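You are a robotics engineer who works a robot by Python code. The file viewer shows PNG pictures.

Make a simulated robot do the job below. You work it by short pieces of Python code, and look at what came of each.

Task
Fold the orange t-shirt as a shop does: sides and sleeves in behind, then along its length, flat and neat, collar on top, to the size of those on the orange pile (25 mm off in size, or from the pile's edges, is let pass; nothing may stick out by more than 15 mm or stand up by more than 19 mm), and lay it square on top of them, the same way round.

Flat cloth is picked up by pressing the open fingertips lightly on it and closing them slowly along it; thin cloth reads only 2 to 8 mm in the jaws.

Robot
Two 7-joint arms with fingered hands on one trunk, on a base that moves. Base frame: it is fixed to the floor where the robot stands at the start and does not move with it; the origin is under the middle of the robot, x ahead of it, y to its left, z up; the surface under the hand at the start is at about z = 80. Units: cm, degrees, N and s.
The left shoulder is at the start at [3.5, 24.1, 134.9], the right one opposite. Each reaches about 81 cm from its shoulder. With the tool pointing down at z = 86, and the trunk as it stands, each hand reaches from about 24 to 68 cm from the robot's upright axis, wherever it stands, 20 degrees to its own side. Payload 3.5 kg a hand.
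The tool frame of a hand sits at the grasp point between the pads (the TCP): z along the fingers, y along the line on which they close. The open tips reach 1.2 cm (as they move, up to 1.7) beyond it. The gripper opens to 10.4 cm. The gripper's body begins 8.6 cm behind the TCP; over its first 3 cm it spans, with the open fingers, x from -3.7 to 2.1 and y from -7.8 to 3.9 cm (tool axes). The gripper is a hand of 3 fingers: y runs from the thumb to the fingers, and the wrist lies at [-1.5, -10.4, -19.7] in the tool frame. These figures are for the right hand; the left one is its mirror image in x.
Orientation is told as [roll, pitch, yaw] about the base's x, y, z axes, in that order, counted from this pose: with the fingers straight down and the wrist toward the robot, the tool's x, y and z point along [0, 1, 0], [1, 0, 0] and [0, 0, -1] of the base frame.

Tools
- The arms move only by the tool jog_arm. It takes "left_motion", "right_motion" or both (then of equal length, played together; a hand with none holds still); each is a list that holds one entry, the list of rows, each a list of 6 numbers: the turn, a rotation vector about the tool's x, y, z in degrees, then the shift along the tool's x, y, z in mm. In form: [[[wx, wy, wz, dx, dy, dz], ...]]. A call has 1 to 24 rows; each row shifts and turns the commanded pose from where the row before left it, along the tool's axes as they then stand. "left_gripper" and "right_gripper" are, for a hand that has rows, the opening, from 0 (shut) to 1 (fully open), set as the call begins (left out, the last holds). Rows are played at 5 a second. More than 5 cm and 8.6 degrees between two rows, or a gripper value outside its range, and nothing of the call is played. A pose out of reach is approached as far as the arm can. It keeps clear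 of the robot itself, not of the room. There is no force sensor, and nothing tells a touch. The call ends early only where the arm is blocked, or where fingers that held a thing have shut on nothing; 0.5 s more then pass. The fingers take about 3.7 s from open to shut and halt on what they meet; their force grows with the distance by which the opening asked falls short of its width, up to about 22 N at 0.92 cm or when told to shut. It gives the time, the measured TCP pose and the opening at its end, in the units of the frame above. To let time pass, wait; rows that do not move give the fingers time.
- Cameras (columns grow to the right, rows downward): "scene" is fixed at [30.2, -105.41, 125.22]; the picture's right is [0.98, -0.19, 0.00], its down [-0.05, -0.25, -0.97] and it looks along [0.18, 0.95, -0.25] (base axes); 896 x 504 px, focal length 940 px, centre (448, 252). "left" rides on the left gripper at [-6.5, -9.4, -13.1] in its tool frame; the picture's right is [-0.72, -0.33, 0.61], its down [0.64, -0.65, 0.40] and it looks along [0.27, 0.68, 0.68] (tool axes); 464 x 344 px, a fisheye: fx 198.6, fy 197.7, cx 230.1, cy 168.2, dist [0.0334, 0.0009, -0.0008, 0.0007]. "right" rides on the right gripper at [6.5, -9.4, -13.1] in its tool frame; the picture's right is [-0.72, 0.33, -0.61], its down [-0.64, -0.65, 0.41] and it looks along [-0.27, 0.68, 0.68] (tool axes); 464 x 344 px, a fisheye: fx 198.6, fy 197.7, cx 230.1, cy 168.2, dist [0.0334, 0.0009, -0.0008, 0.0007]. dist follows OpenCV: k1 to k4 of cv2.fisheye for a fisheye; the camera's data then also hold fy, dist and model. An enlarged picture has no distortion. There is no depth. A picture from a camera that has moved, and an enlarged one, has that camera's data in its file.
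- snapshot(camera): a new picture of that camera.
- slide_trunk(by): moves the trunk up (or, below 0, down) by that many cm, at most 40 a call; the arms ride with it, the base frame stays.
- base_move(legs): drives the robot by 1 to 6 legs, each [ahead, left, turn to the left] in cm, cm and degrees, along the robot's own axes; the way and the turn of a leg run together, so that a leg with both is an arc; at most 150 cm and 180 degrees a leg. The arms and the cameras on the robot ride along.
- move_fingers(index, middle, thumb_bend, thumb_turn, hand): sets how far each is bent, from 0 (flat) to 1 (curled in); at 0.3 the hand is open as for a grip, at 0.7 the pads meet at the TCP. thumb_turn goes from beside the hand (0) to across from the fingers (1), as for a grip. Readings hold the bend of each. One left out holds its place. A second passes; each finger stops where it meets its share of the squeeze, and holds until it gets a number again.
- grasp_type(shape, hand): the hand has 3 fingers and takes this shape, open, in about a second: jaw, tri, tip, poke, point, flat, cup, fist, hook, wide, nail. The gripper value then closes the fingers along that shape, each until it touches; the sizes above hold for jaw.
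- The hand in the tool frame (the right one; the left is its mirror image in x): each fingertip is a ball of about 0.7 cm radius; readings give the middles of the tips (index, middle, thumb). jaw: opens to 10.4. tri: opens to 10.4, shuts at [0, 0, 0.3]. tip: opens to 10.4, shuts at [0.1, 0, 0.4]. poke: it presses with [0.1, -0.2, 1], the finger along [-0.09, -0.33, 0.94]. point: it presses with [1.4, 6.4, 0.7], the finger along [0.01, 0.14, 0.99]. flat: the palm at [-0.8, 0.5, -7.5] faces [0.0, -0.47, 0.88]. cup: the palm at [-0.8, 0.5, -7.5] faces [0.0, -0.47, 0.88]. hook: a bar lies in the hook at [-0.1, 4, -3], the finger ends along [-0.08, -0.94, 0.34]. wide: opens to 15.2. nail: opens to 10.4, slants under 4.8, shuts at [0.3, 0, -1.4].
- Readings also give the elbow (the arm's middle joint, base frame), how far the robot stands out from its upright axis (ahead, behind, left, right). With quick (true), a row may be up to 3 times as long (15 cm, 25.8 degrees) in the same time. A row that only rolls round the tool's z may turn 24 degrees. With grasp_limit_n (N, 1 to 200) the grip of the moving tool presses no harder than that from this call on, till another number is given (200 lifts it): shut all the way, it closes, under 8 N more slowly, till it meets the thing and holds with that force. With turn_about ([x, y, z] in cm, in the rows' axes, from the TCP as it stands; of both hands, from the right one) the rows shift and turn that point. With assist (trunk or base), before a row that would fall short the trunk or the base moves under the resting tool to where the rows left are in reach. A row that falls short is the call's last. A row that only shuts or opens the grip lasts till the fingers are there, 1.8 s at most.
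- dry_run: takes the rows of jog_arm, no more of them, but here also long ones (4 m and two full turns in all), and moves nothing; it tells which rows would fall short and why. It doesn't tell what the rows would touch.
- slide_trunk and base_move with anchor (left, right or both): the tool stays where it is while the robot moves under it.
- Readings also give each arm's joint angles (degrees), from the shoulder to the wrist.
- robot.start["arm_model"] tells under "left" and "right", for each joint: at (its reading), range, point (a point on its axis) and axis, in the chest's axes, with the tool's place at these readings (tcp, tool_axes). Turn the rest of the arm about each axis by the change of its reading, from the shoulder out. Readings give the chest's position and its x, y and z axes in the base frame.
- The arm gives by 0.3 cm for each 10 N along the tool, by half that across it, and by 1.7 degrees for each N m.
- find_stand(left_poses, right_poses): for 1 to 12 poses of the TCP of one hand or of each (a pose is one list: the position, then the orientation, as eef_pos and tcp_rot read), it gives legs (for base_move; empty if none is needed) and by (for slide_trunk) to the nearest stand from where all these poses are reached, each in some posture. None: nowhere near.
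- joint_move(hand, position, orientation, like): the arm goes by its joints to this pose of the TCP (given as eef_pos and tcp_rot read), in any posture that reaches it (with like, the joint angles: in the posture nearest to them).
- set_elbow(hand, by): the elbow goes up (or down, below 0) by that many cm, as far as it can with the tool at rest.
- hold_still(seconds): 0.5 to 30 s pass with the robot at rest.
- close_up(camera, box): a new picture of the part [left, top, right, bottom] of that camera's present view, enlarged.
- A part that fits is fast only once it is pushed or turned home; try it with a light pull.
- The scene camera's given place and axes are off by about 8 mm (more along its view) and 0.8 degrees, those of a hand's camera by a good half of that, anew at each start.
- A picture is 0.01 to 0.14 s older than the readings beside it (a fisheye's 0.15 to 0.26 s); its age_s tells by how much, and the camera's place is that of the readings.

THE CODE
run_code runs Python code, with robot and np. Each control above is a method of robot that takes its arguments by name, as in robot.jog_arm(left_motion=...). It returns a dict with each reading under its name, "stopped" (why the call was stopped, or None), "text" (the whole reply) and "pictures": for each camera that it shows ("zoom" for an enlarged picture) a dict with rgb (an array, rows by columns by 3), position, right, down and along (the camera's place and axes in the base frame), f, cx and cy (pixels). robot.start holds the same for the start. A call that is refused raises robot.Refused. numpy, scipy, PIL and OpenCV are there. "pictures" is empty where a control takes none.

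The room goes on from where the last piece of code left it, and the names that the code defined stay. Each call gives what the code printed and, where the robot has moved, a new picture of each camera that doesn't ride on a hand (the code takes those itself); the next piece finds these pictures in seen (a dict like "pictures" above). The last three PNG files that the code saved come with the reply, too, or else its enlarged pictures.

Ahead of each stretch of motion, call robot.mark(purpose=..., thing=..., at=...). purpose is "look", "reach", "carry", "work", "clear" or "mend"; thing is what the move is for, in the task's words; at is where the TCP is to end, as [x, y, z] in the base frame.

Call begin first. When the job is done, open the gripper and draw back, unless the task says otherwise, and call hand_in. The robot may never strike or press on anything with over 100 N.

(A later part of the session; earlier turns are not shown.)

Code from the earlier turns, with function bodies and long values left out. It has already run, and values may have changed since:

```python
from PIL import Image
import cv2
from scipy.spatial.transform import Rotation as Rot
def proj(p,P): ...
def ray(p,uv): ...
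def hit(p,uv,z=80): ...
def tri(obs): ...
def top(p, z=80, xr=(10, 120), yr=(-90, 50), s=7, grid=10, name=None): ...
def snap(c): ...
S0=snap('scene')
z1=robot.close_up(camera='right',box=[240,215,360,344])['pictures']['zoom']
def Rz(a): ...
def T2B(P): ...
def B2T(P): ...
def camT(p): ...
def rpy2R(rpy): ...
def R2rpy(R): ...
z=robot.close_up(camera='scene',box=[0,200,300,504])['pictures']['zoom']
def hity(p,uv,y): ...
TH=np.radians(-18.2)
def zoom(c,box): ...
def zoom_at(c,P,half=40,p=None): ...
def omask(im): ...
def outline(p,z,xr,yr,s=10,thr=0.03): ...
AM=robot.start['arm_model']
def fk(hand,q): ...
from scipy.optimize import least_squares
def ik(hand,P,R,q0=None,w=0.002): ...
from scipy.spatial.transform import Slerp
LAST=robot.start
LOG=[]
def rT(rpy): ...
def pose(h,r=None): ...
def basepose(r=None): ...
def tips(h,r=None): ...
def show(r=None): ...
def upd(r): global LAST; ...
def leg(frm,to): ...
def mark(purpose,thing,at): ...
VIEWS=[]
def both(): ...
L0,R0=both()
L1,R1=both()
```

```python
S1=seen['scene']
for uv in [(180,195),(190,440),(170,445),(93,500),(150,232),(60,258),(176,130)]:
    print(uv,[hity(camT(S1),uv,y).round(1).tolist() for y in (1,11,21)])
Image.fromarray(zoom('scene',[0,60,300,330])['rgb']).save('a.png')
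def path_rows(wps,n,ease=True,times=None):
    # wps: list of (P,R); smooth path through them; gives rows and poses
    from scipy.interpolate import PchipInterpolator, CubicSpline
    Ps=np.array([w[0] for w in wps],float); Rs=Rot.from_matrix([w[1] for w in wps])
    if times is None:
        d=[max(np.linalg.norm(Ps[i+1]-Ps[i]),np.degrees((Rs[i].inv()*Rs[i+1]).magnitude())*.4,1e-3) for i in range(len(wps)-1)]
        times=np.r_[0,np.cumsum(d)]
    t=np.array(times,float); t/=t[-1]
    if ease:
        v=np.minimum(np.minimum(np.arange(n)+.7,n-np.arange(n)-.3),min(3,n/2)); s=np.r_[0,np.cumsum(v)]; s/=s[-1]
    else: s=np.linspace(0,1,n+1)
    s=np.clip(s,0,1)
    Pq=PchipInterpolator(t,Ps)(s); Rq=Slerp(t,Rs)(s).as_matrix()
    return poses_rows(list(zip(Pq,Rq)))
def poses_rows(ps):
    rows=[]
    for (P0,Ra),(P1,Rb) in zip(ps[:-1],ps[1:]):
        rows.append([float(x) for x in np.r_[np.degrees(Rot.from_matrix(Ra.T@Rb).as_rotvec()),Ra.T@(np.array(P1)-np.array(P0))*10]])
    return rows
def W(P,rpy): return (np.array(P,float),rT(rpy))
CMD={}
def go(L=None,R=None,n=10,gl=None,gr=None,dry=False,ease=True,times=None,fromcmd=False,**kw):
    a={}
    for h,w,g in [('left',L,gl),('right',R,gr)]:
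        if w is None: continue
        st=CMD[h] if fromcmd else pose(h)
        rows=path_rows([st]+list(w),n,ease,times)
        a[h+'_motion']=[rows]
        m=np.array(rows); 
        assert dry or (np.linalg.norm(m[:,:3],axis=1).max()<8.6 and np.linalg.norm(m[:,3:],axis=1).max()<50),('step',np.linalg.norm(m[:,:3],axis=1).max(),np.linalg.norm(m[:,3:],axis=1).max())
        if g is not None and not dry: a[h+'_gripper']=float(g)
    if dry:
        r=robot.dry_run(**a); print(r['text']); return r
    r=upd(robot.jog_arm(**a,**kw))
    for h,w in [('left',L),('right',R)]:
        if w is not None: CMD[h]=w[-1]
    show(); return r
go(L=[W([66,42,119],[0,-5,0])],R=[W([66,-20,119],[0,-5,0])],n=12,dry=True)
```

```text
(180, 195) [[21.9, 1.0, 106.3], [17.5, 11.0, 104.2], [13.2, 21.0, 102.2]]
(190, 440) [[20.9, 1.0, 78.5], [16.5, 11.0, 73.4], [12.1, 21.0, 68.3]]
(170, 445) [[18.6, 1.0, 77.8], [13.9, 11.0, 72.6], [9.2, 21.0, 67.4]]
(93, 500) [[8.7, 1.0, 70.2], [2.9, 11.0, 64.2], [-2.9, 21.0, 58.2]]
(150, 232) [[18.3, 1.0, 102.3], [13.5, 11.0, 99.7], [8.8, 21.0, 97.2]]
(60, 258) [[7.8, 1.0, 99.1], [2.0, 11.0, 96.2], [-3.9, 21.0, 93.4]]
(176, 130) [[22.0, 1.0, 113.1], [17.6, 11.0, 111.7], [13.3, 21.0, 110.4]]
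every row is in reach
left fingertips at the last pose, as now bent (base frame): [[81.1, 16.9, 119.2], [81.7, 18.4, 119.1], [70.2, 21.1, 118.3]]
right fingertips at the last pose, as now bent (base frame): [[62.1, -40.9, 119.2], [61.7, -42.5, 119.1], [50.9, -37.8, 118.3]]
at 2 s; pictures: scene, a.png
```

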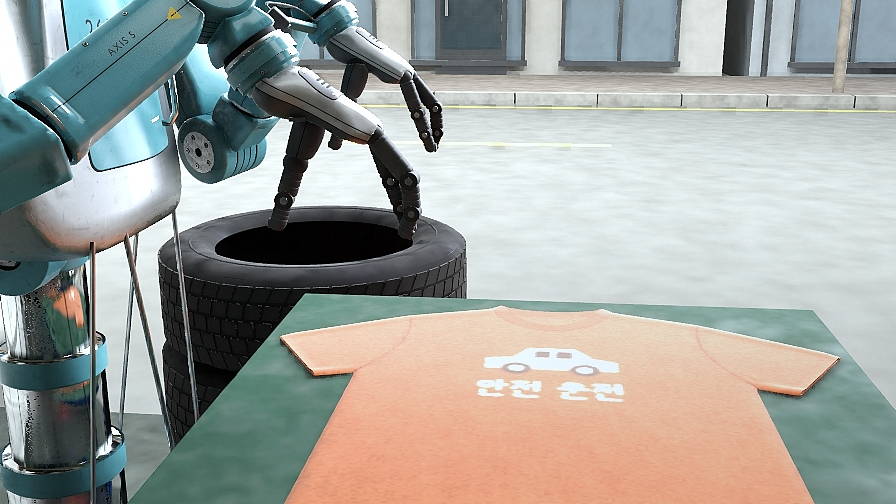

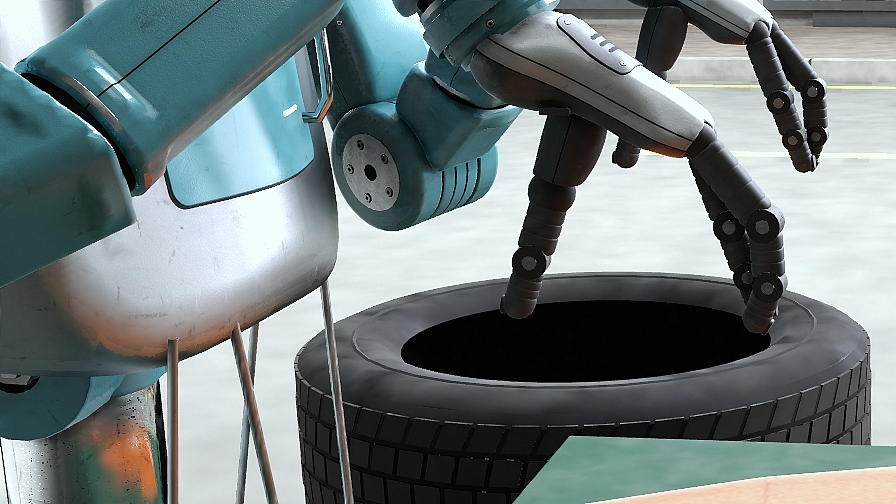

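```python
mark('reach','orange t-shirt, far fold line at shoulder and hem',[75.4,-20,81])
go(L=[W([67,42,121],[0,-5,0])],R=[W([67,-20,121],[0,-5,0])],n=13,gl=.4,gr=.4)
print(LAST['left_fingertips'],LAST['right_fingertips'],LAST['left_bend'])
L2,R2=both()
Zp2=zoom_at('right',[72,-54,84],70,R2)
upd(robot.slide_trunk(by=-22)); show()
L3,R3=both()
Image.fromarray(np.hstack([R2['rgb'],R3['rgb']])).resize((1392,516),Image.LANCZOS).save('a.png')
Image.fromarray(np.hstack([L2['rgb'],L3['rgb']])).resize((1392,516),Image.LANCZOS).save('b.png')
```

```text
t 4.8 stopped None base [ 0.4 11.3  0.2] chest [  1.9  11.  135. ] bow 2.4 trunk [-44.4, 31.0]
  left [ 66.94  41.96 121.01] [ 0.1 -4.9 -0.1] open 4.18 elbow [ 31.  44. 125.] q [67, 18, -13, 65, 22, -85, 3]
  right [ 66.93 -19.99 121.01] [ 0.1 -5.   0. ] open 4.0 elbow [ 30. -25. 127.] q [70, 27, -27, 66, 34, -81, 12]
[[-0.63, 2.75, 0.36], [1.18, 2.75, 0.41], [0.0, -2.79, 0.37]] [[0.58, 2.78, 0.3], [-1.09, 2.82, 0.4], [0.02, -2.93, 0.32]] [0.54, 0.55, 0.53, 1.0]
t 8.1 stopped None base [ 0.4 11.3  0.2] chest [  7.4  11.  113. ] bow 11.3 trunk [-22.4, 53.0]
  left [66.95 41.98 99.14] [ 0.1 -5.1  0. ] open 4.18 elbow [34. 46. 99.] q [67, 21, -9, 85, 23, -96, 6]
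  right [ 66.96 -20.05  99.1 ] [ 0.2 -5.2  0. ] open 4.0 elbow [ 34. -26. 100.] q [68, 28, -16, 86, 30, -93, 13]
at 8 s; pictures: scene, a.png, b.png
```

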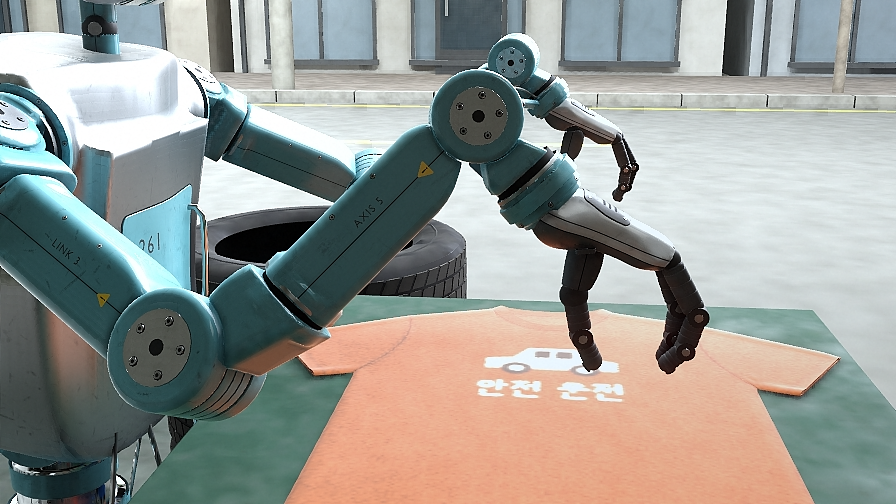

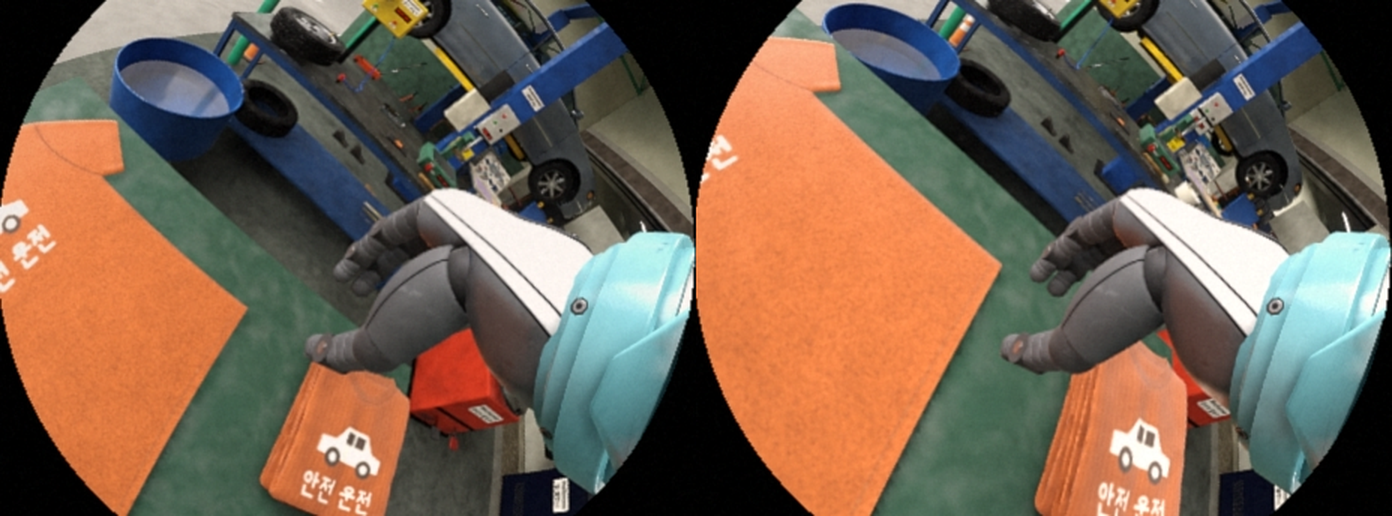

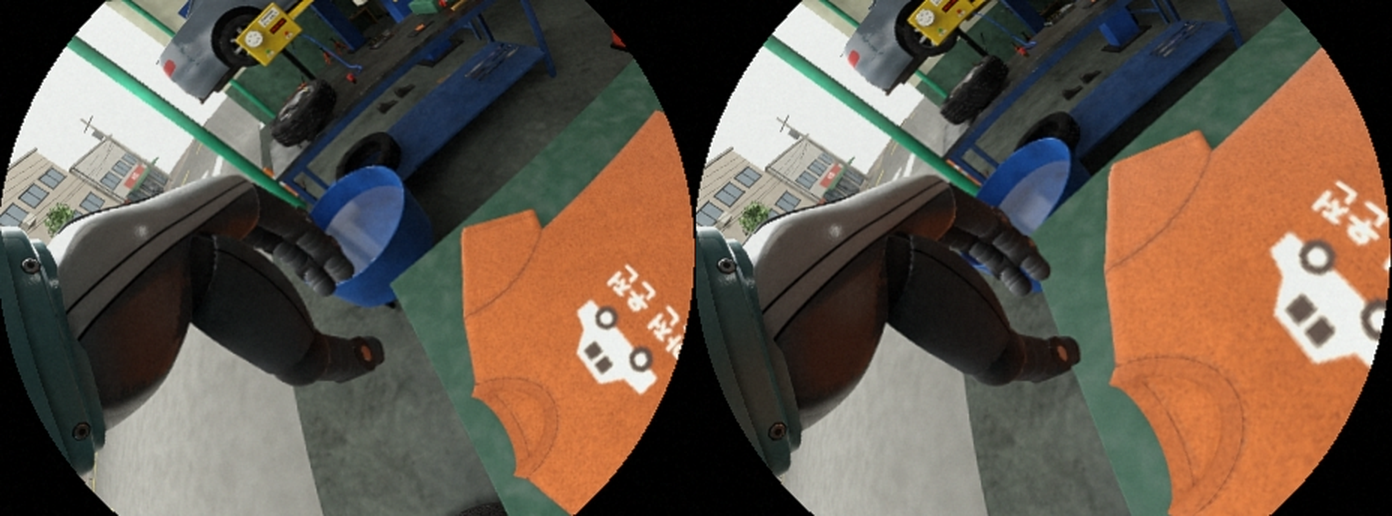

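```python
Zp3=zoom_at('right',[72,-54,84],70,R3)
def patch(p,c,z,half,s=10):
    im=top(camT(p),z=z,xr=(c[0]-half,c[0]+half),yr=(c[1]-half,c[1]+half),s=s,grid=0)
    return im[:int(2*half*s),:int(2*half*s)]
feats={'wh1':(57.3,22.1),'wh2':(65.9,22.1),'win':(61.3,27.2),'txt1':(55,16.5),'txt2':(67.5,16),'hemN':(36.7,-22),'hemF':(86.2,-22.3),'armF':(86.3,18),'slF':(99.2,30.5),'armN':(36.5,18.3),'slN':(23.2,30.5),'colN':(53.8,47.6),'colF':(69.3,47.6)}
views={'L0':L0,'L1':L1,'L2':L2,'L3':L3,'R0':R0,'R1':R1,'R2':R2,'R3':R3,'S':S0}
rows=[]
for vn,p in views.items():
    r=[cv2.resize(patch(p,c,80.3,3.5),(84,84)) for c in feats.values()]
    im=np.hstack(r); cv2.putText(im,vn,(2,12),0,.45,(255,255,0),1); rows.append(im)
Image.fromarray(np.vstack(rows)).save('a.png')
Image.fromarray(np.hstack([Zp2['rgb'],Zp3['rgb']])).resize((1392,696),Image.LANCZOS).save('b.png')
```

```text
at 8 s; pictures: a.png, b.png
```

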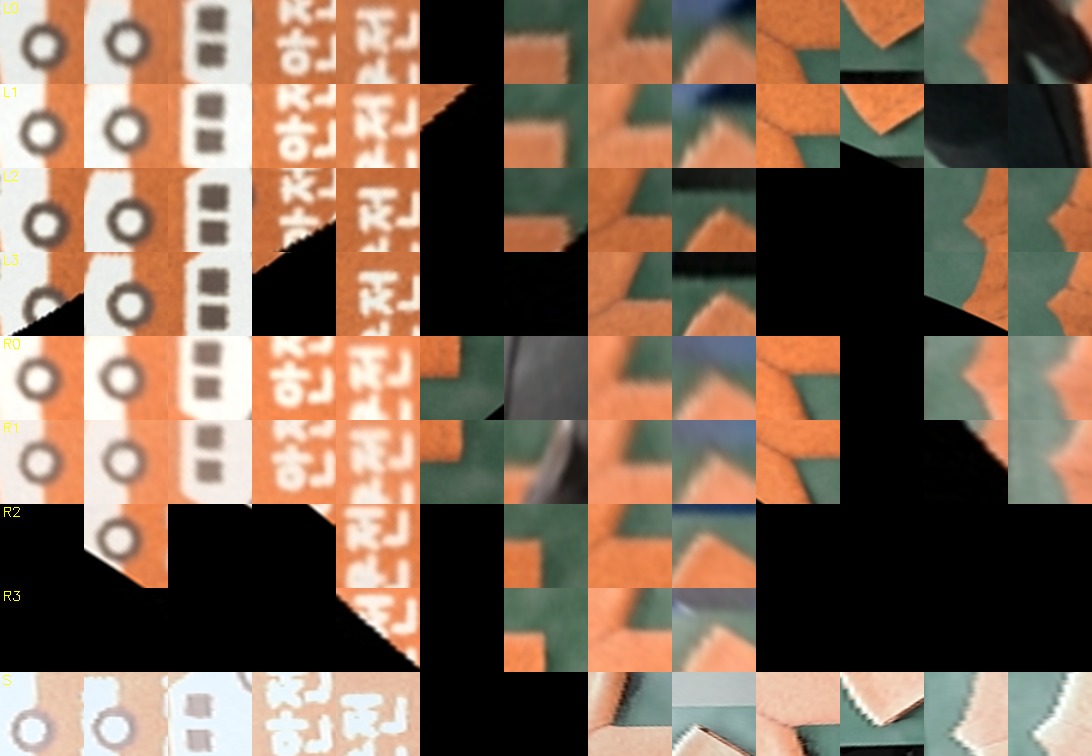

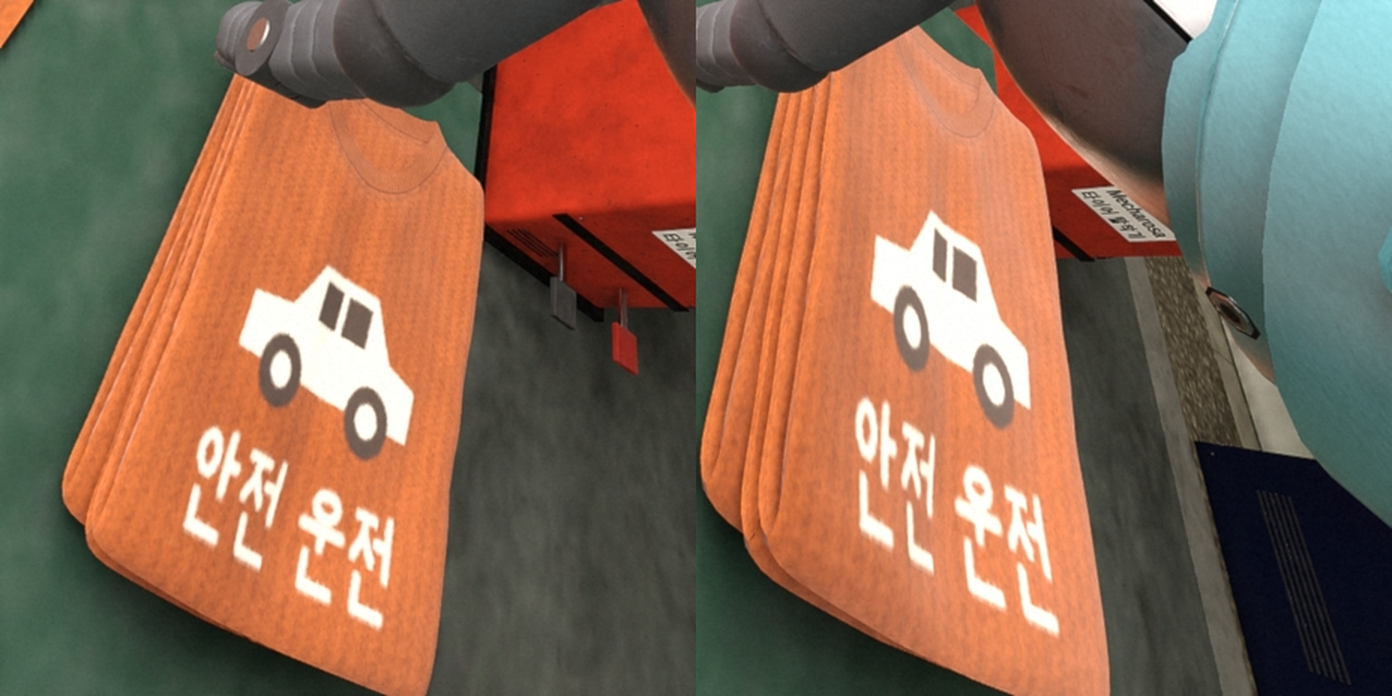

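```python
valid={'wh1':'L1 L0 L2 R0 R1 S','wh2':'L3 L0 L1 L2 R0 R1 R2 S','win':'L3 L0 L1 L2 R0 R1 S','txt1':'L1 L0 R0 R1 S','txt2':'L3 L0 L1 L2 R0 R1 R2 S','hemN':'R1 R0','hemF':'R3 L0 L1 L2 R2','armF':'L3 L0 L1 L2 R0 R1 R2 R3 S','slF':'L3 L0 L1 L2 R0 R1 R2 R3','armN':'L1 L0 R0 R1 S','slN':'L1 L0','colN':'L2 L0 L1 L3 R0','colF':'L3 L2 R0 R1'}
def chan(im,f):
    im=im.astype(np.float32)
    g=im[...,2] if f[:2] in('wh','wi','tx') else omask(im)
    return cv2.GaussianBlur(g.astype(np.float32),(0,0),1.2)
def subpix(m):
    r,c=np.unravel_index(m.argmax(),m.shape); r=min(max(r,1),m.shape[0]-2); c=min(max(c,1),m.shape[1]-2)
    dr=.5*(m[r-1,c]-m[r+1,c])/(m[r-1,c]-2*m[r,c]+m[r+1,c]); dc=.5*(m[r,c-1]-m[r,c+1])/(m[r,c-1]-2*m[r,c]+m[r,c+1])
    return r+dr,c+dc,m.max()
OBS=[]
for f,vs in valid.items():
    vs=vs.split(); c=np.array(feats[f]); 
    if vs[0] in('L3','L2'): c=c+[-.8,-.4]
    t=chan(patch(views[vs[0]],c,80.3,2.0),f)
    for v in vs:
        m=cv2.matchTemplate(chan(patch(views[v],c,80.3,4.0),f),t,cv2.TM_CCOEFF_NORMED)
        r,cc,q=subpix(m); P=[c[0]-(r-20)/10,c[1]-(cc-20)/10,80.3]
        if q>.75: OBS.append((f,v,proj(camT(views[v]),P)))
        else: print('drop',f,v,q)
CAL={'left':np.zeros(6),'right':np.zeros(6),'scene':np.zeros(6)}
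def cam(p,c=None,cal=None,off=None):
    # table-frame camera with mount correction (camera axes)
    cal=cal or CAL; c=c or p.get('hand','scene'); q=camT(p); e=cal[c]
    A=np.array([q['right'],q['down'],q['along']]).T
    U,_,Vt=np.linalg.svd(A); A=U@Vt
    q['position']=q['position']+A@e[:3]; A=A@Rot.from_rotvec(np.radians(e[3:])).as_matrix()
    if off is not None:
        Rr=Rz(np.radians(off[2])); q['position']=Rr@q['position']+[off[0],off[1],0]; A=Rr@A
    q['right'],q['down'],q['along']=A.T
    return q
fn=list(valid)
def unpack(x):
    return {'left':x[:6],'right':x[6:12],'scene':x[12:18]},x[18],x[19:22],x[22:22+2*len(fn)].reshape(-1,2),x[22+2*len(fn):]
def res(x):
    cal,z,off,F,dz=unpack(x); r=[]
    cs={v:cam(p,cal=cal,off=off if v in('L0','R0') else None) for v,p in views.items()}
    for f,v,uv in OBS:
        i=fn.index(f); r+=list((proj(cs[v],[*F[i],z+dz[i]])-uv)/(.4 if v!='S' else 1.))
    r+=list(x[:3]/.3)+list(x[3:6]/.3)+list(x[6:9]/.3)+list(x[9:12]/.3)+list(x[12:15]/.6)+list(x[15:18]/.5)+list(off/.1)
    r+=[dz[i]/(.3 if f[:2] in('sl','ar') else .04) for i,f in enumerate(fn)]
    return np.array(r)
x0=np.r_[np.zeros(18),80.3,np.zeros(3),np.array([feats[f] for f in fn]).ravel(),np.zeros(len(fn))]
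s=least_squares(res,x0,loss='soft_l1'); cal,zc,off,F,dz=unpack(s.x); CAL=cal
cov=np.linalg.inv(s.jac.T@s.jac)
print('z',zc,np.sqrt(cov[18,18]),'off',off.round(2),'rms',np.sqrt(np.mean(s.fun**2)));print({k:v.round(2) for k,v in cal.items()})
print(dict(zip(fn,np.c_[F,dz].round(2).tolist())))
Zp2['hand']=Zp3['hand']=z1['hand']='right'
k=464/696
def pz(u,v,o=0): return ((u-o)*k,v*k)
for nm,a,b,c in [('wheelL',(281,369),(912,327),(186,201)),('wheelR',(367,423),(995,387),(223,252)),('colR',(438,122),(980,70),(246,117)),('rooftopL',(329,265),(932,210),(203,163))]:
    X,e=tri([(cam(Zp2),pz(*a)),(cam(Zp3),pz(*b,696)),(cam(z1),c)]); print(nm,X.round(2),np.round(e,2))
```

```text
z 80.19079396207557 0.4125843669164056 off [0.01 0.03 0.01] rms 1.7900270737128763
{'left': array([ 0.21,  0.06,  0.94, -0.4 , -0.22,  0.06]), 'right': array([ 0.19, -0.09, -0.94, -0.3 ,  0.01, -0.66]), 'scene': array([ 0.04, -0.03, -0.19, -0.1 ,  0.37,  0.4 ])}
{'wh1': [57.21, 22.42, 0.0], 'wh2': [65.52, 22.37, 0.0], 'win': [60.99, 27.34, 0.01], 'txt1': [54.97, 16.94, -0.01], 'txt2': [67.11, 16.46, 0.01], 'hemN': [36.12, -22.72, -0.0], 'hemF': [86.22, -22.57, 0.01], 'armF': [85.8, 18.18, -0.33], 'slF': [97.96, 30.77, -0.02], 'armN': [36.83, 18.63, -0.32], 'slN': [23.64, 30.61, -0.0], 'colN': [53.6, 47.28, -0.01], 'colF': [68.71, 47.35, -0.01]}
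wheelL [ 66.67 -49.59  85.63] [0.08 0.08 0.06]
wheelR [ 66.43 -57.69  85.95] [0.08 0.19 0.11]
colR [ 90.93 -61.21  84.49] [0.11 0.31 0.23]
rooftopL [ 74.01 -51.79  85.33] [0.11 0.09 0.07]
at 8 s; pictures: none, as the robot has not moved
```

```python
cs={v:cam(p) for v,p in views.items()}
for f,v,uv in OBS:
    i=fn.index(f); e=proj(cs[v],[*F[i],zc+dz[i]])-uv
    if np.linalg.norm(e)>(.9 if v!='S' else 2): print(f,v,uv.round(0),e.round(1))
a=top(cam(Zp2),z=84.8,xr=(50,96),yr=(-74,-34),s=12,grid=5)
b=top(cam(Zp3),z=84.8,xr=(50,96),yr=(-74,-34),s=12,grid=5)
c=top(cam(z1),z=84.8,xr=(50,96),yr=(-74,-34),s=12,grid=5)
Image.fromarray(np.hstack([a,b,c])).save('a.png')
ims=[]
for h in ['left','right']:
    z=zoom_at(h,pose(h)[0],45); z['hand']=h; im=z['rgb'].copy()
    for q,col in [(camT(z),(255,255,0)),(cam(z),(0,255,255))]:
        for t in tips(h):
            uv=proj(q,t); d=(t-q['position'])@q['along']; cv2.circle(im,(int(uv[0]),int(uv[1])),int(.7*q['f']/d),col,1)
    ims.append(im)
Image.fromarray(np.hstack(ims)).resize((1392,696),Image.LANCZOS).save('b.png')
```

```text
hemF R2 [166. 205.] [0.1 1. ]
armF R2 [ 69. 120.] [0.2 1.1]
slF R2 [75. 81.] [0.3 0.9]
colN L2 [344. 315.] [ 0.4 -0.9]
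colN L1 [217. 240.] [-4.7  7.3]
at 8 s; pictures: a.png, b.png
```

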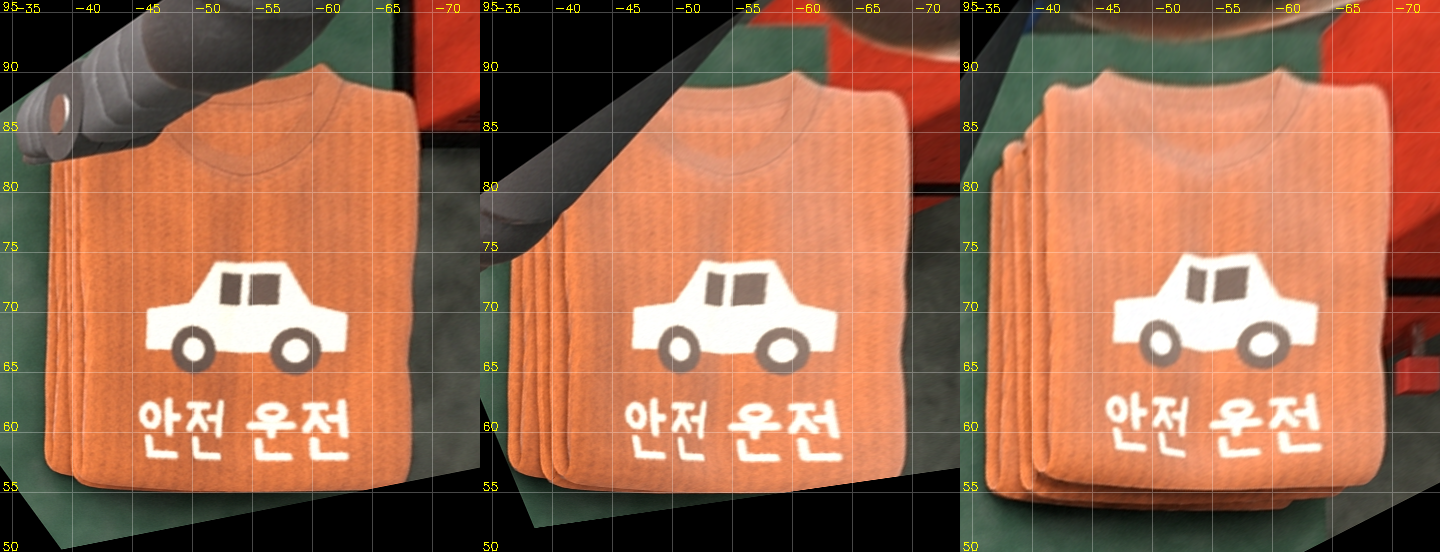

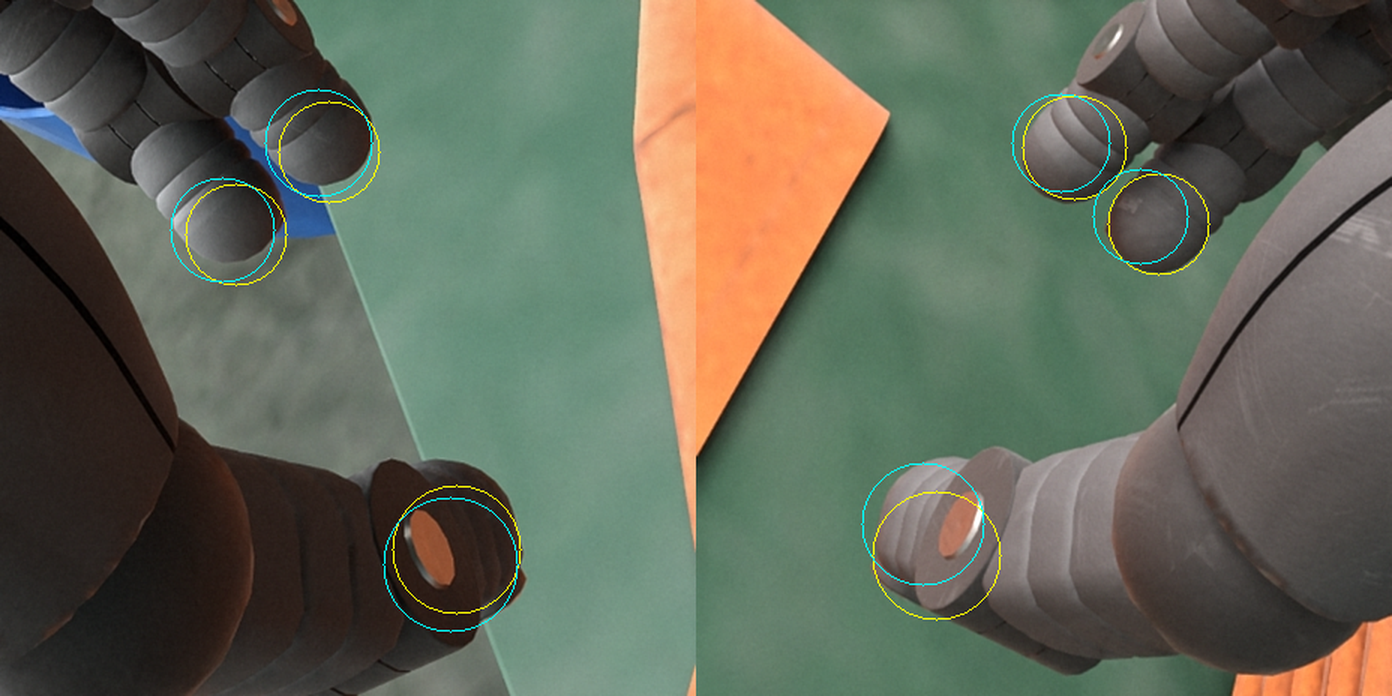

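```python
OBS=[o for o in OBS if not(o[0]=='colN' and o[1]=='L1')]
s=least_squares(res,x0,loss='soft_l1'); cal,zc,off,F,dz=unpack(s.x); CAL=cal
print('z',zc,'rms',np.sqrt(np.mean(s.fun**2)));print({k:v.round(2) for k,v in cal.items()}); print(dict(zip(fn,np.c_[F,dz].round(2).tolist())))
upd(robot.slide_trunk(by=-6)); show()
go(L=[W([75.6,41.2,83.5],[0,0,0])],R=[W([75.6,-20.4,83.5],[0,0,0])],n=7,dry=True)
go(L=[W([75.6,41.2,81],[0,0,0])],R=[W([75.6,-20.4,81],[0,0,0])],n=7,dry=True);
```

```text
z 80.15905573238537 rms 0.8057705975471428
{'left': array([ 0.18,  0.06,  1.01, -0.37, -0.17,  0.07]), 'right': array([ 0.2 , -0.09, -0.91, -0.3 ,  0.  , -0.65]), 'scene': array([ 0.04, -0.02, -0.19, -0.11,  0.38,  0.4 ])}
{'wh1': [57.25, 22.43, 0.0], 'wh2': [65.56, 22.38, 0.0], 'win': [61.03, 27.35, 0.01], 'txt1': [55.01, 16.95, -0.01], 'txt2': [67.15, 16.46, 0.01], 'hemN': [36.14, -22.73, -0.0], 'hemF': [86.25, -22.59, 0.01], 'armF': [85.84, 18.18, -0.32], 'slF': [98.0, 30.76, -0.01], 'armN': [36.86, 18.65, -0.33], 'slN': [23.7, 30.64, -0.01], 'colN': [53.55, 47.36, -0.01], 'colF': [68.76, 47.37, -0.01]}
t 9.4 stopped None base [ 0.4 11.3  0.2] chest [  9.7  11.  107. ] bow 15.1 trunk [-16.4, 59.0]
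  left [66.9  42.   93.23] [ 0.1 -5.3  0. ] open 4.18 elbow [36. 47. 92.] q [68, 23, -9, 92, 25, -99, 9]
  right [ 66.89 -20.01  93.22] [ 0.2 -5.4  0. ] open 4.0 elbow [ 35. -27.  92.] q [68, 28, -13, 93, 30, -97, 13]
every row is in reach
left fingertips at the last pose, as now bent (base frame): [[87.1, 14.1, 82.8], [87.6, 15.7, 82.8], [82.0, 16.4, 82.9]]
right fingertips at the last pose, as now bent (base frame): [[68.3, -43.3, 82.8], [67.8, -44.9, 82.8], [62.7, -42.1, 82.9]]
every row is in reach
left fingertips at the last pose, as now bent (base frame): [[87.1, 14.1, 80.3], [87.6, 15.7, 80.3], [82.0, 16.4, 80.4]]
right fingertips at the last pose, as now bent (base frame): [[68.3, -43.3, 80.3], [67.8, -45.0, 80.3], [62.7, -42.1, 80.4]]
at 9 s; pictures: scene
```

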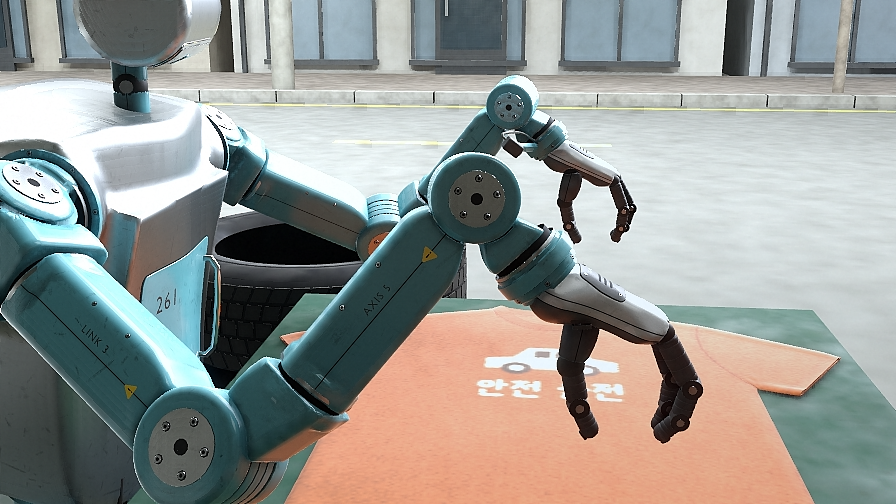

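```python
S4=seen['scene']; r4=LAST; r1=LOG[0]
def chestT(r): return B2T(r['chest position']), Rz(TH).T@np.array(r['chest axes']).T
def tri_chest(obs):
    o=[]
    for p,r,uv in obs:
        c,A=chestT(r); q=cam(p)
        q['position']=A.T@(q['position']-c)
        for k in['right','down','along']: q[k]=A.T@q[k]
        o.append((q,uv))
    return tri(o)
for a,b in [((174,125),(211,352)),((176,100),(220,320))]:
    X,e=tri_chest([(S1,r1,a),(S4,r4,b)]); c,A=chestT(r4); print(X.round(1),e,(c+A@X).round(1))
for y in (11,16,21): print(hity(cam(S4),(213,352),y).round(1),hity(cam(S4),(221,262),y).round(1))
Image.fromarray(zoom('scene',[130,220,330,420])['rgb']).save('a.png')
```

```text
[ 13.2  10.5 -23.4] [0.1782184174958749, 0.17821841749589254] [16.3 21.5 81. ]
[ 12.   14.9 -20.7] [0.4378366439847935, 0.43783664398480265] [15.9 25.9 83.9]
[21.  11.  85.2] [22.7 11.  96.4]
[19.  16.  83.2] [20.8 16.  95. ]
[17.  21.  81.3] [18.9 21.  93.6]
at 9 s; pictures: a.png
```

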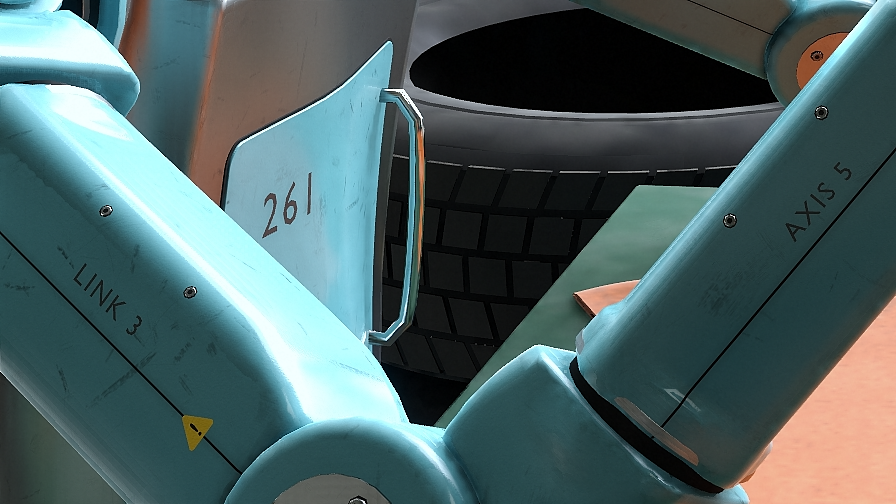

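```python
mark('reach','orange t-shirt, far fold line at shoulder and hem',[75.6,-20.4,81])
go(L=[W([74,41.4,87],[0,-1,0]),W([75.6,41.2,82.6],[0,0,0])],R=[W([74,-20.3,87],[0,-1,0]),W([75.6,-20.4,82.6],[0,0,0])],n=8)
L4,R4=both()
def tipzoom(name='b.png',half=55):
    ims=[]
    for h in ['left','right']:
        z=zoom_at(h,pose(h)[0],half); z['hand']=h; ims.append(z['rgb'])
    Image.fromarray(np.hstack(ims)).resize((1392,696),Image.LANCZOS).save(name)
tipzoom()
a=top(cam(L4),z=80.2,xr=(64,102),yr=(22,52),s=18,grid=2); b=top(cam(R4),z=80.2,xr=(64,102),yr=(-34,-4),s=18,grid=2)
Image.fromarray(np.hstack([a,b])).save('a.png')
print(tips('left').round(2),tips('right').round(2))
```

```text
t 11.4 stopped None base [ 0.4 11.3  0.2] chest [  9.8  11.  107. ] bow 15.2 trunk [-16.4, 59.0]
  left [75.65 41.12 82.35] [-0.2  0.2 -0.2] open 4.18 elbow [38. 43. 94.] q [75, 15, -14, 54, 21, -75, 2]
  right [ 75.64 -20.44  82.35] [-0.1  0.2  0.1] open 4.0 elbow [ 38. -22.  95.] q [76, 20, -19, 54, 26, -74, 3]
[[78.4  40.48 81.98]
 [78.41 42.28 81.93]
 [72.86 41.12 81.99]] [[ 78.42 -19.85  82.04]
 [ 78.46 -21.52  81.94]
 [ 72.71 -20.42  82.04]]
at 11 s; pictures: scene, b.png, a.png
```

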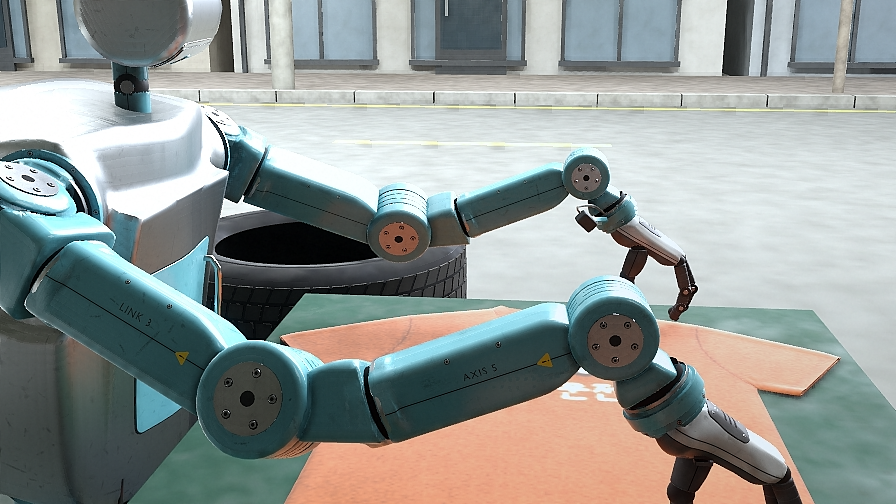

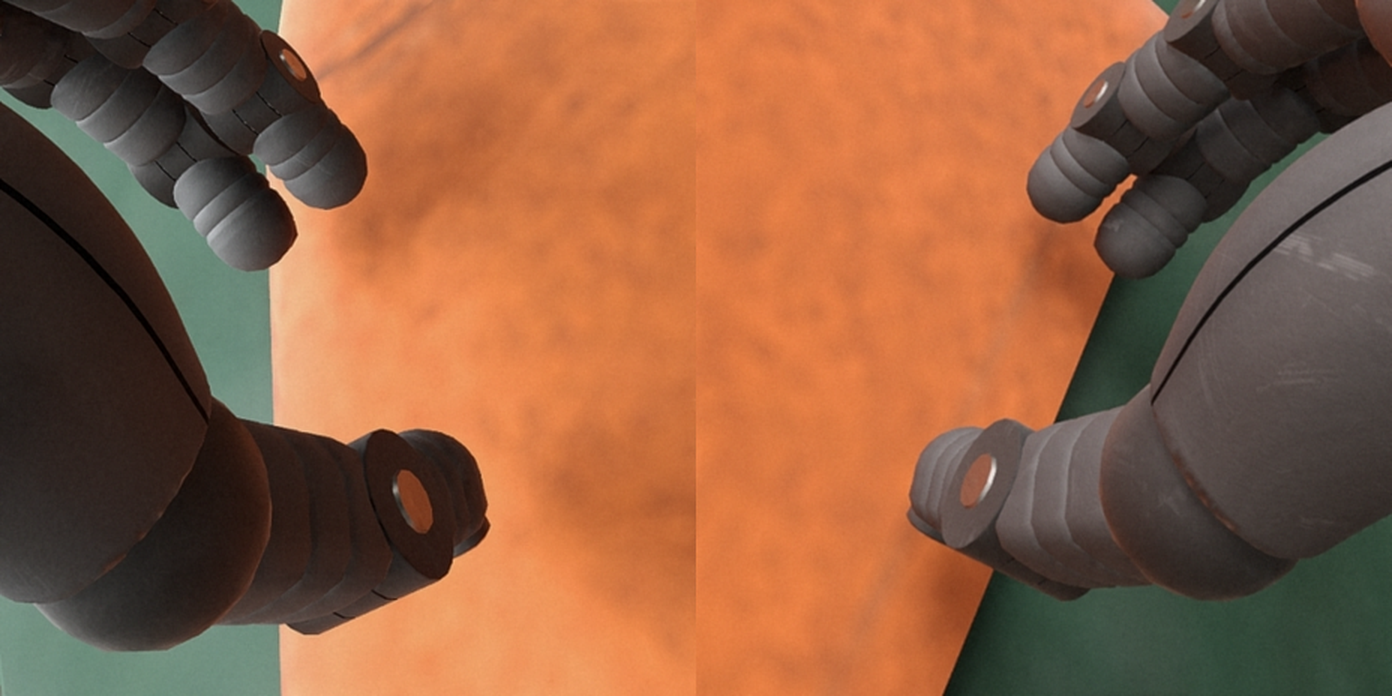

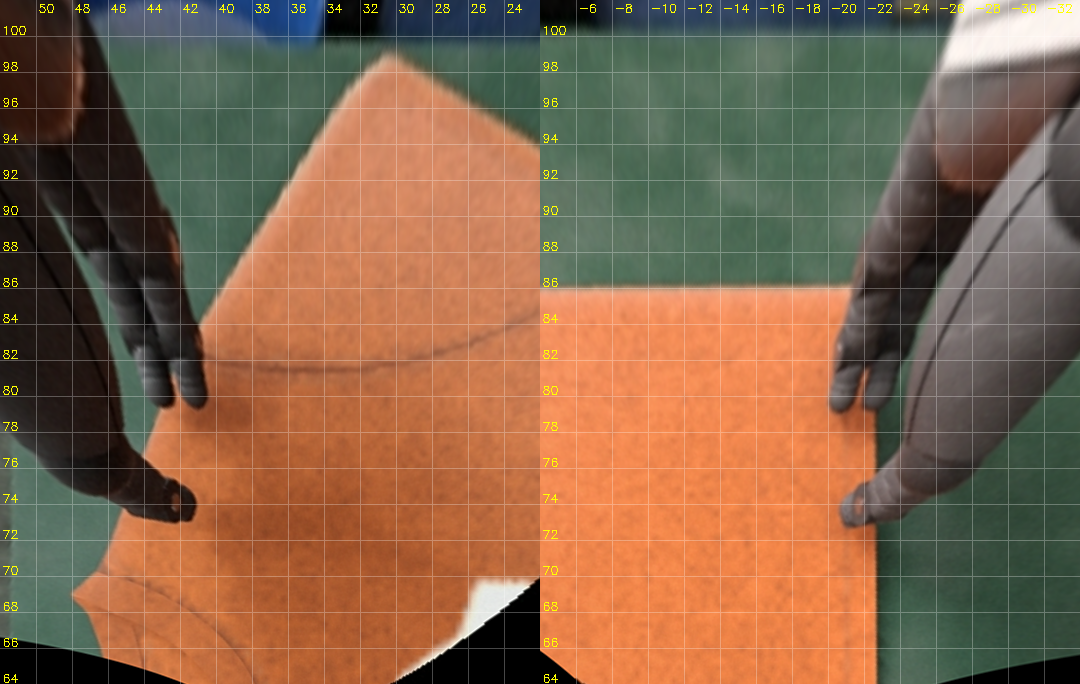

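```python
def rel(dl=None,dr=None,n=1,gl=None,gr=None,quiet=False,**kw):
    a={}
    for h,d,g in [('left',dl,gl),('right',dr,gr)]:
        if d is None: continue
        R=pose(h)[1]; v=R.T@np.array(d,float)*10/n
        a[h+'_motion']=[[[0,0,0,*map(float,v)]]*n]
        if g is not None: a[h+'_gripper']=float(g)
        if h in CMD: CMD[h]=(CMD[h][0]+np.array(d,float),CMD[h][1])
    r=upd(robot.jog_arm(**a,**kw))
    if not quiet: brief()
    return r
def brief():
    for h in['left','right']:
        P,R=pose(h); print(h,'cmd',CMD[h][0].round(2),'at',P.round(2),R2rpy(R).round(1),'open',LAST[h+'_opening'],'tipz',(tips(h)[:,2]-.7).round(2),'bend',LAST[h+'_bend'],LAST['stopped'])
rel([0,-.2,-1.0],[0,0,-1.0],n=3)
rel([0,0,-.35],[0,0,-.35],n=1)
tipzoom()
```

```text
left cmd [75.6 41.  81.6] at [75.66 40.94 81.39] [-0.2  0.2 -0.1] open 4.18 tipz [80.32 80.27 80.33] bend [0.54, 0.55, 0.53, 1.0] None
right cmd [ 75.6 -20.4  81.6] at [ 75.65 -20.44  81.44] [-0.1  0.1  0. ] open 4.0 tipz [80.43 80.34 80.43] bend [0.54, 0.54, 0.55, 1.0] None
left cmd [75.6  41.   81.25] at [75.65 40.95 81.17] [-0.2  0.  -0.2] open 4.18 tipz [80.06 80.06 80.1 ] bend [0.54, 0.55, 0.53, 1.0] None
right cmd [ 75.6  -20.4   81.25] at [ 75.68 -20.43  81.34] [-0.2  0.2  0. ] open 4.32 tipz [80.32 80.34 80.33] bend [0.55, 0.54, 0.53, 1.0] None
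at 13 s; pictures: scene, b.png
```

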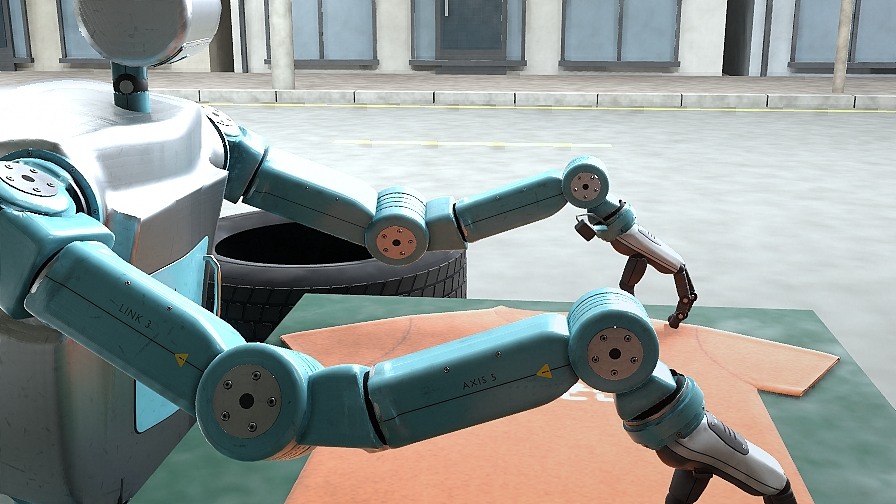

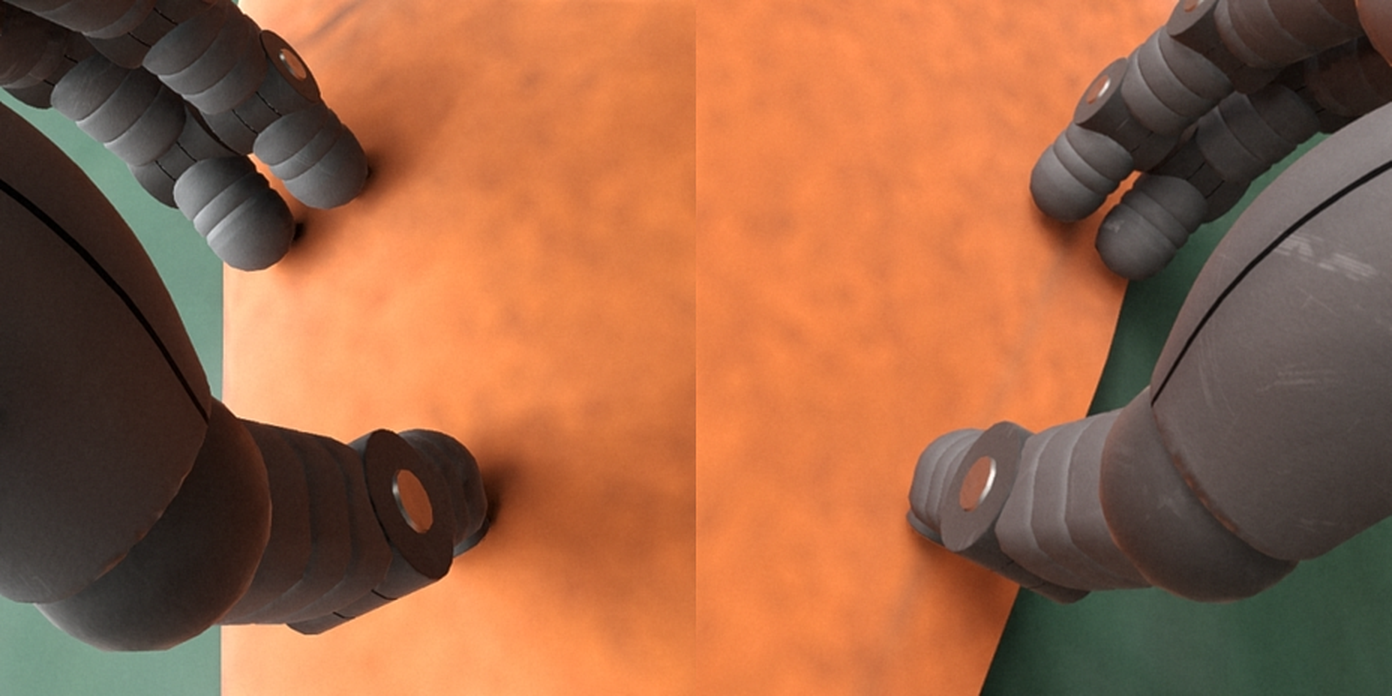

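```python
rel([0,0,-.2],[0,0,-.05],n=1)
mark('work','pinch the orange t-shirt on its fold line',[75.6,-20.4,81.2])
rel([0,0,0],[0,0,0],n=9,gl=0,gr=0)
tipzoom()
L5,R5=both()
Image.fromarray(np.hstack([L5['rgb'],R5['rgb']])).resize((1392,516),Image.LANCZOS).save('a.png')
```

```text
left cmd [75.6  41.   81.05] at [75.65 40.94 81.15] [-0.2  0.  -0.1] open 4.18 tipz [80.04 80.02 80.08] bend [0.54, 0.55, 0.54, 1.0] None
right cmd [ 75.6 -20.4  81.2] at [ 75.6  -20.39  81.32] [-0.2  0.1  0.1] open 3.84 tipz [80.33 80.33 80.3 ] bend [0.57, 0.56, 0.56, 1.0] None
left cmd [75.6  41.   81.05] at [75.66 40.95 81.22] [-0.2 -0.1 -0.2] open 0.0 tipz [80.2  80.13 80.12] bend [0.69, 0.71, 0.69, 1.0] None
right cmd [ 75.6 -20.4  81.2] at [ 75.58 -20.47  81.33] [-0.2  0.1  0. ] open 0.36 tipz [80.28 80.43 80.55] bend [0.69, 0.71, 0.69, 1.0] None
at 18 s; pictures: scene, b.png, a.png
```

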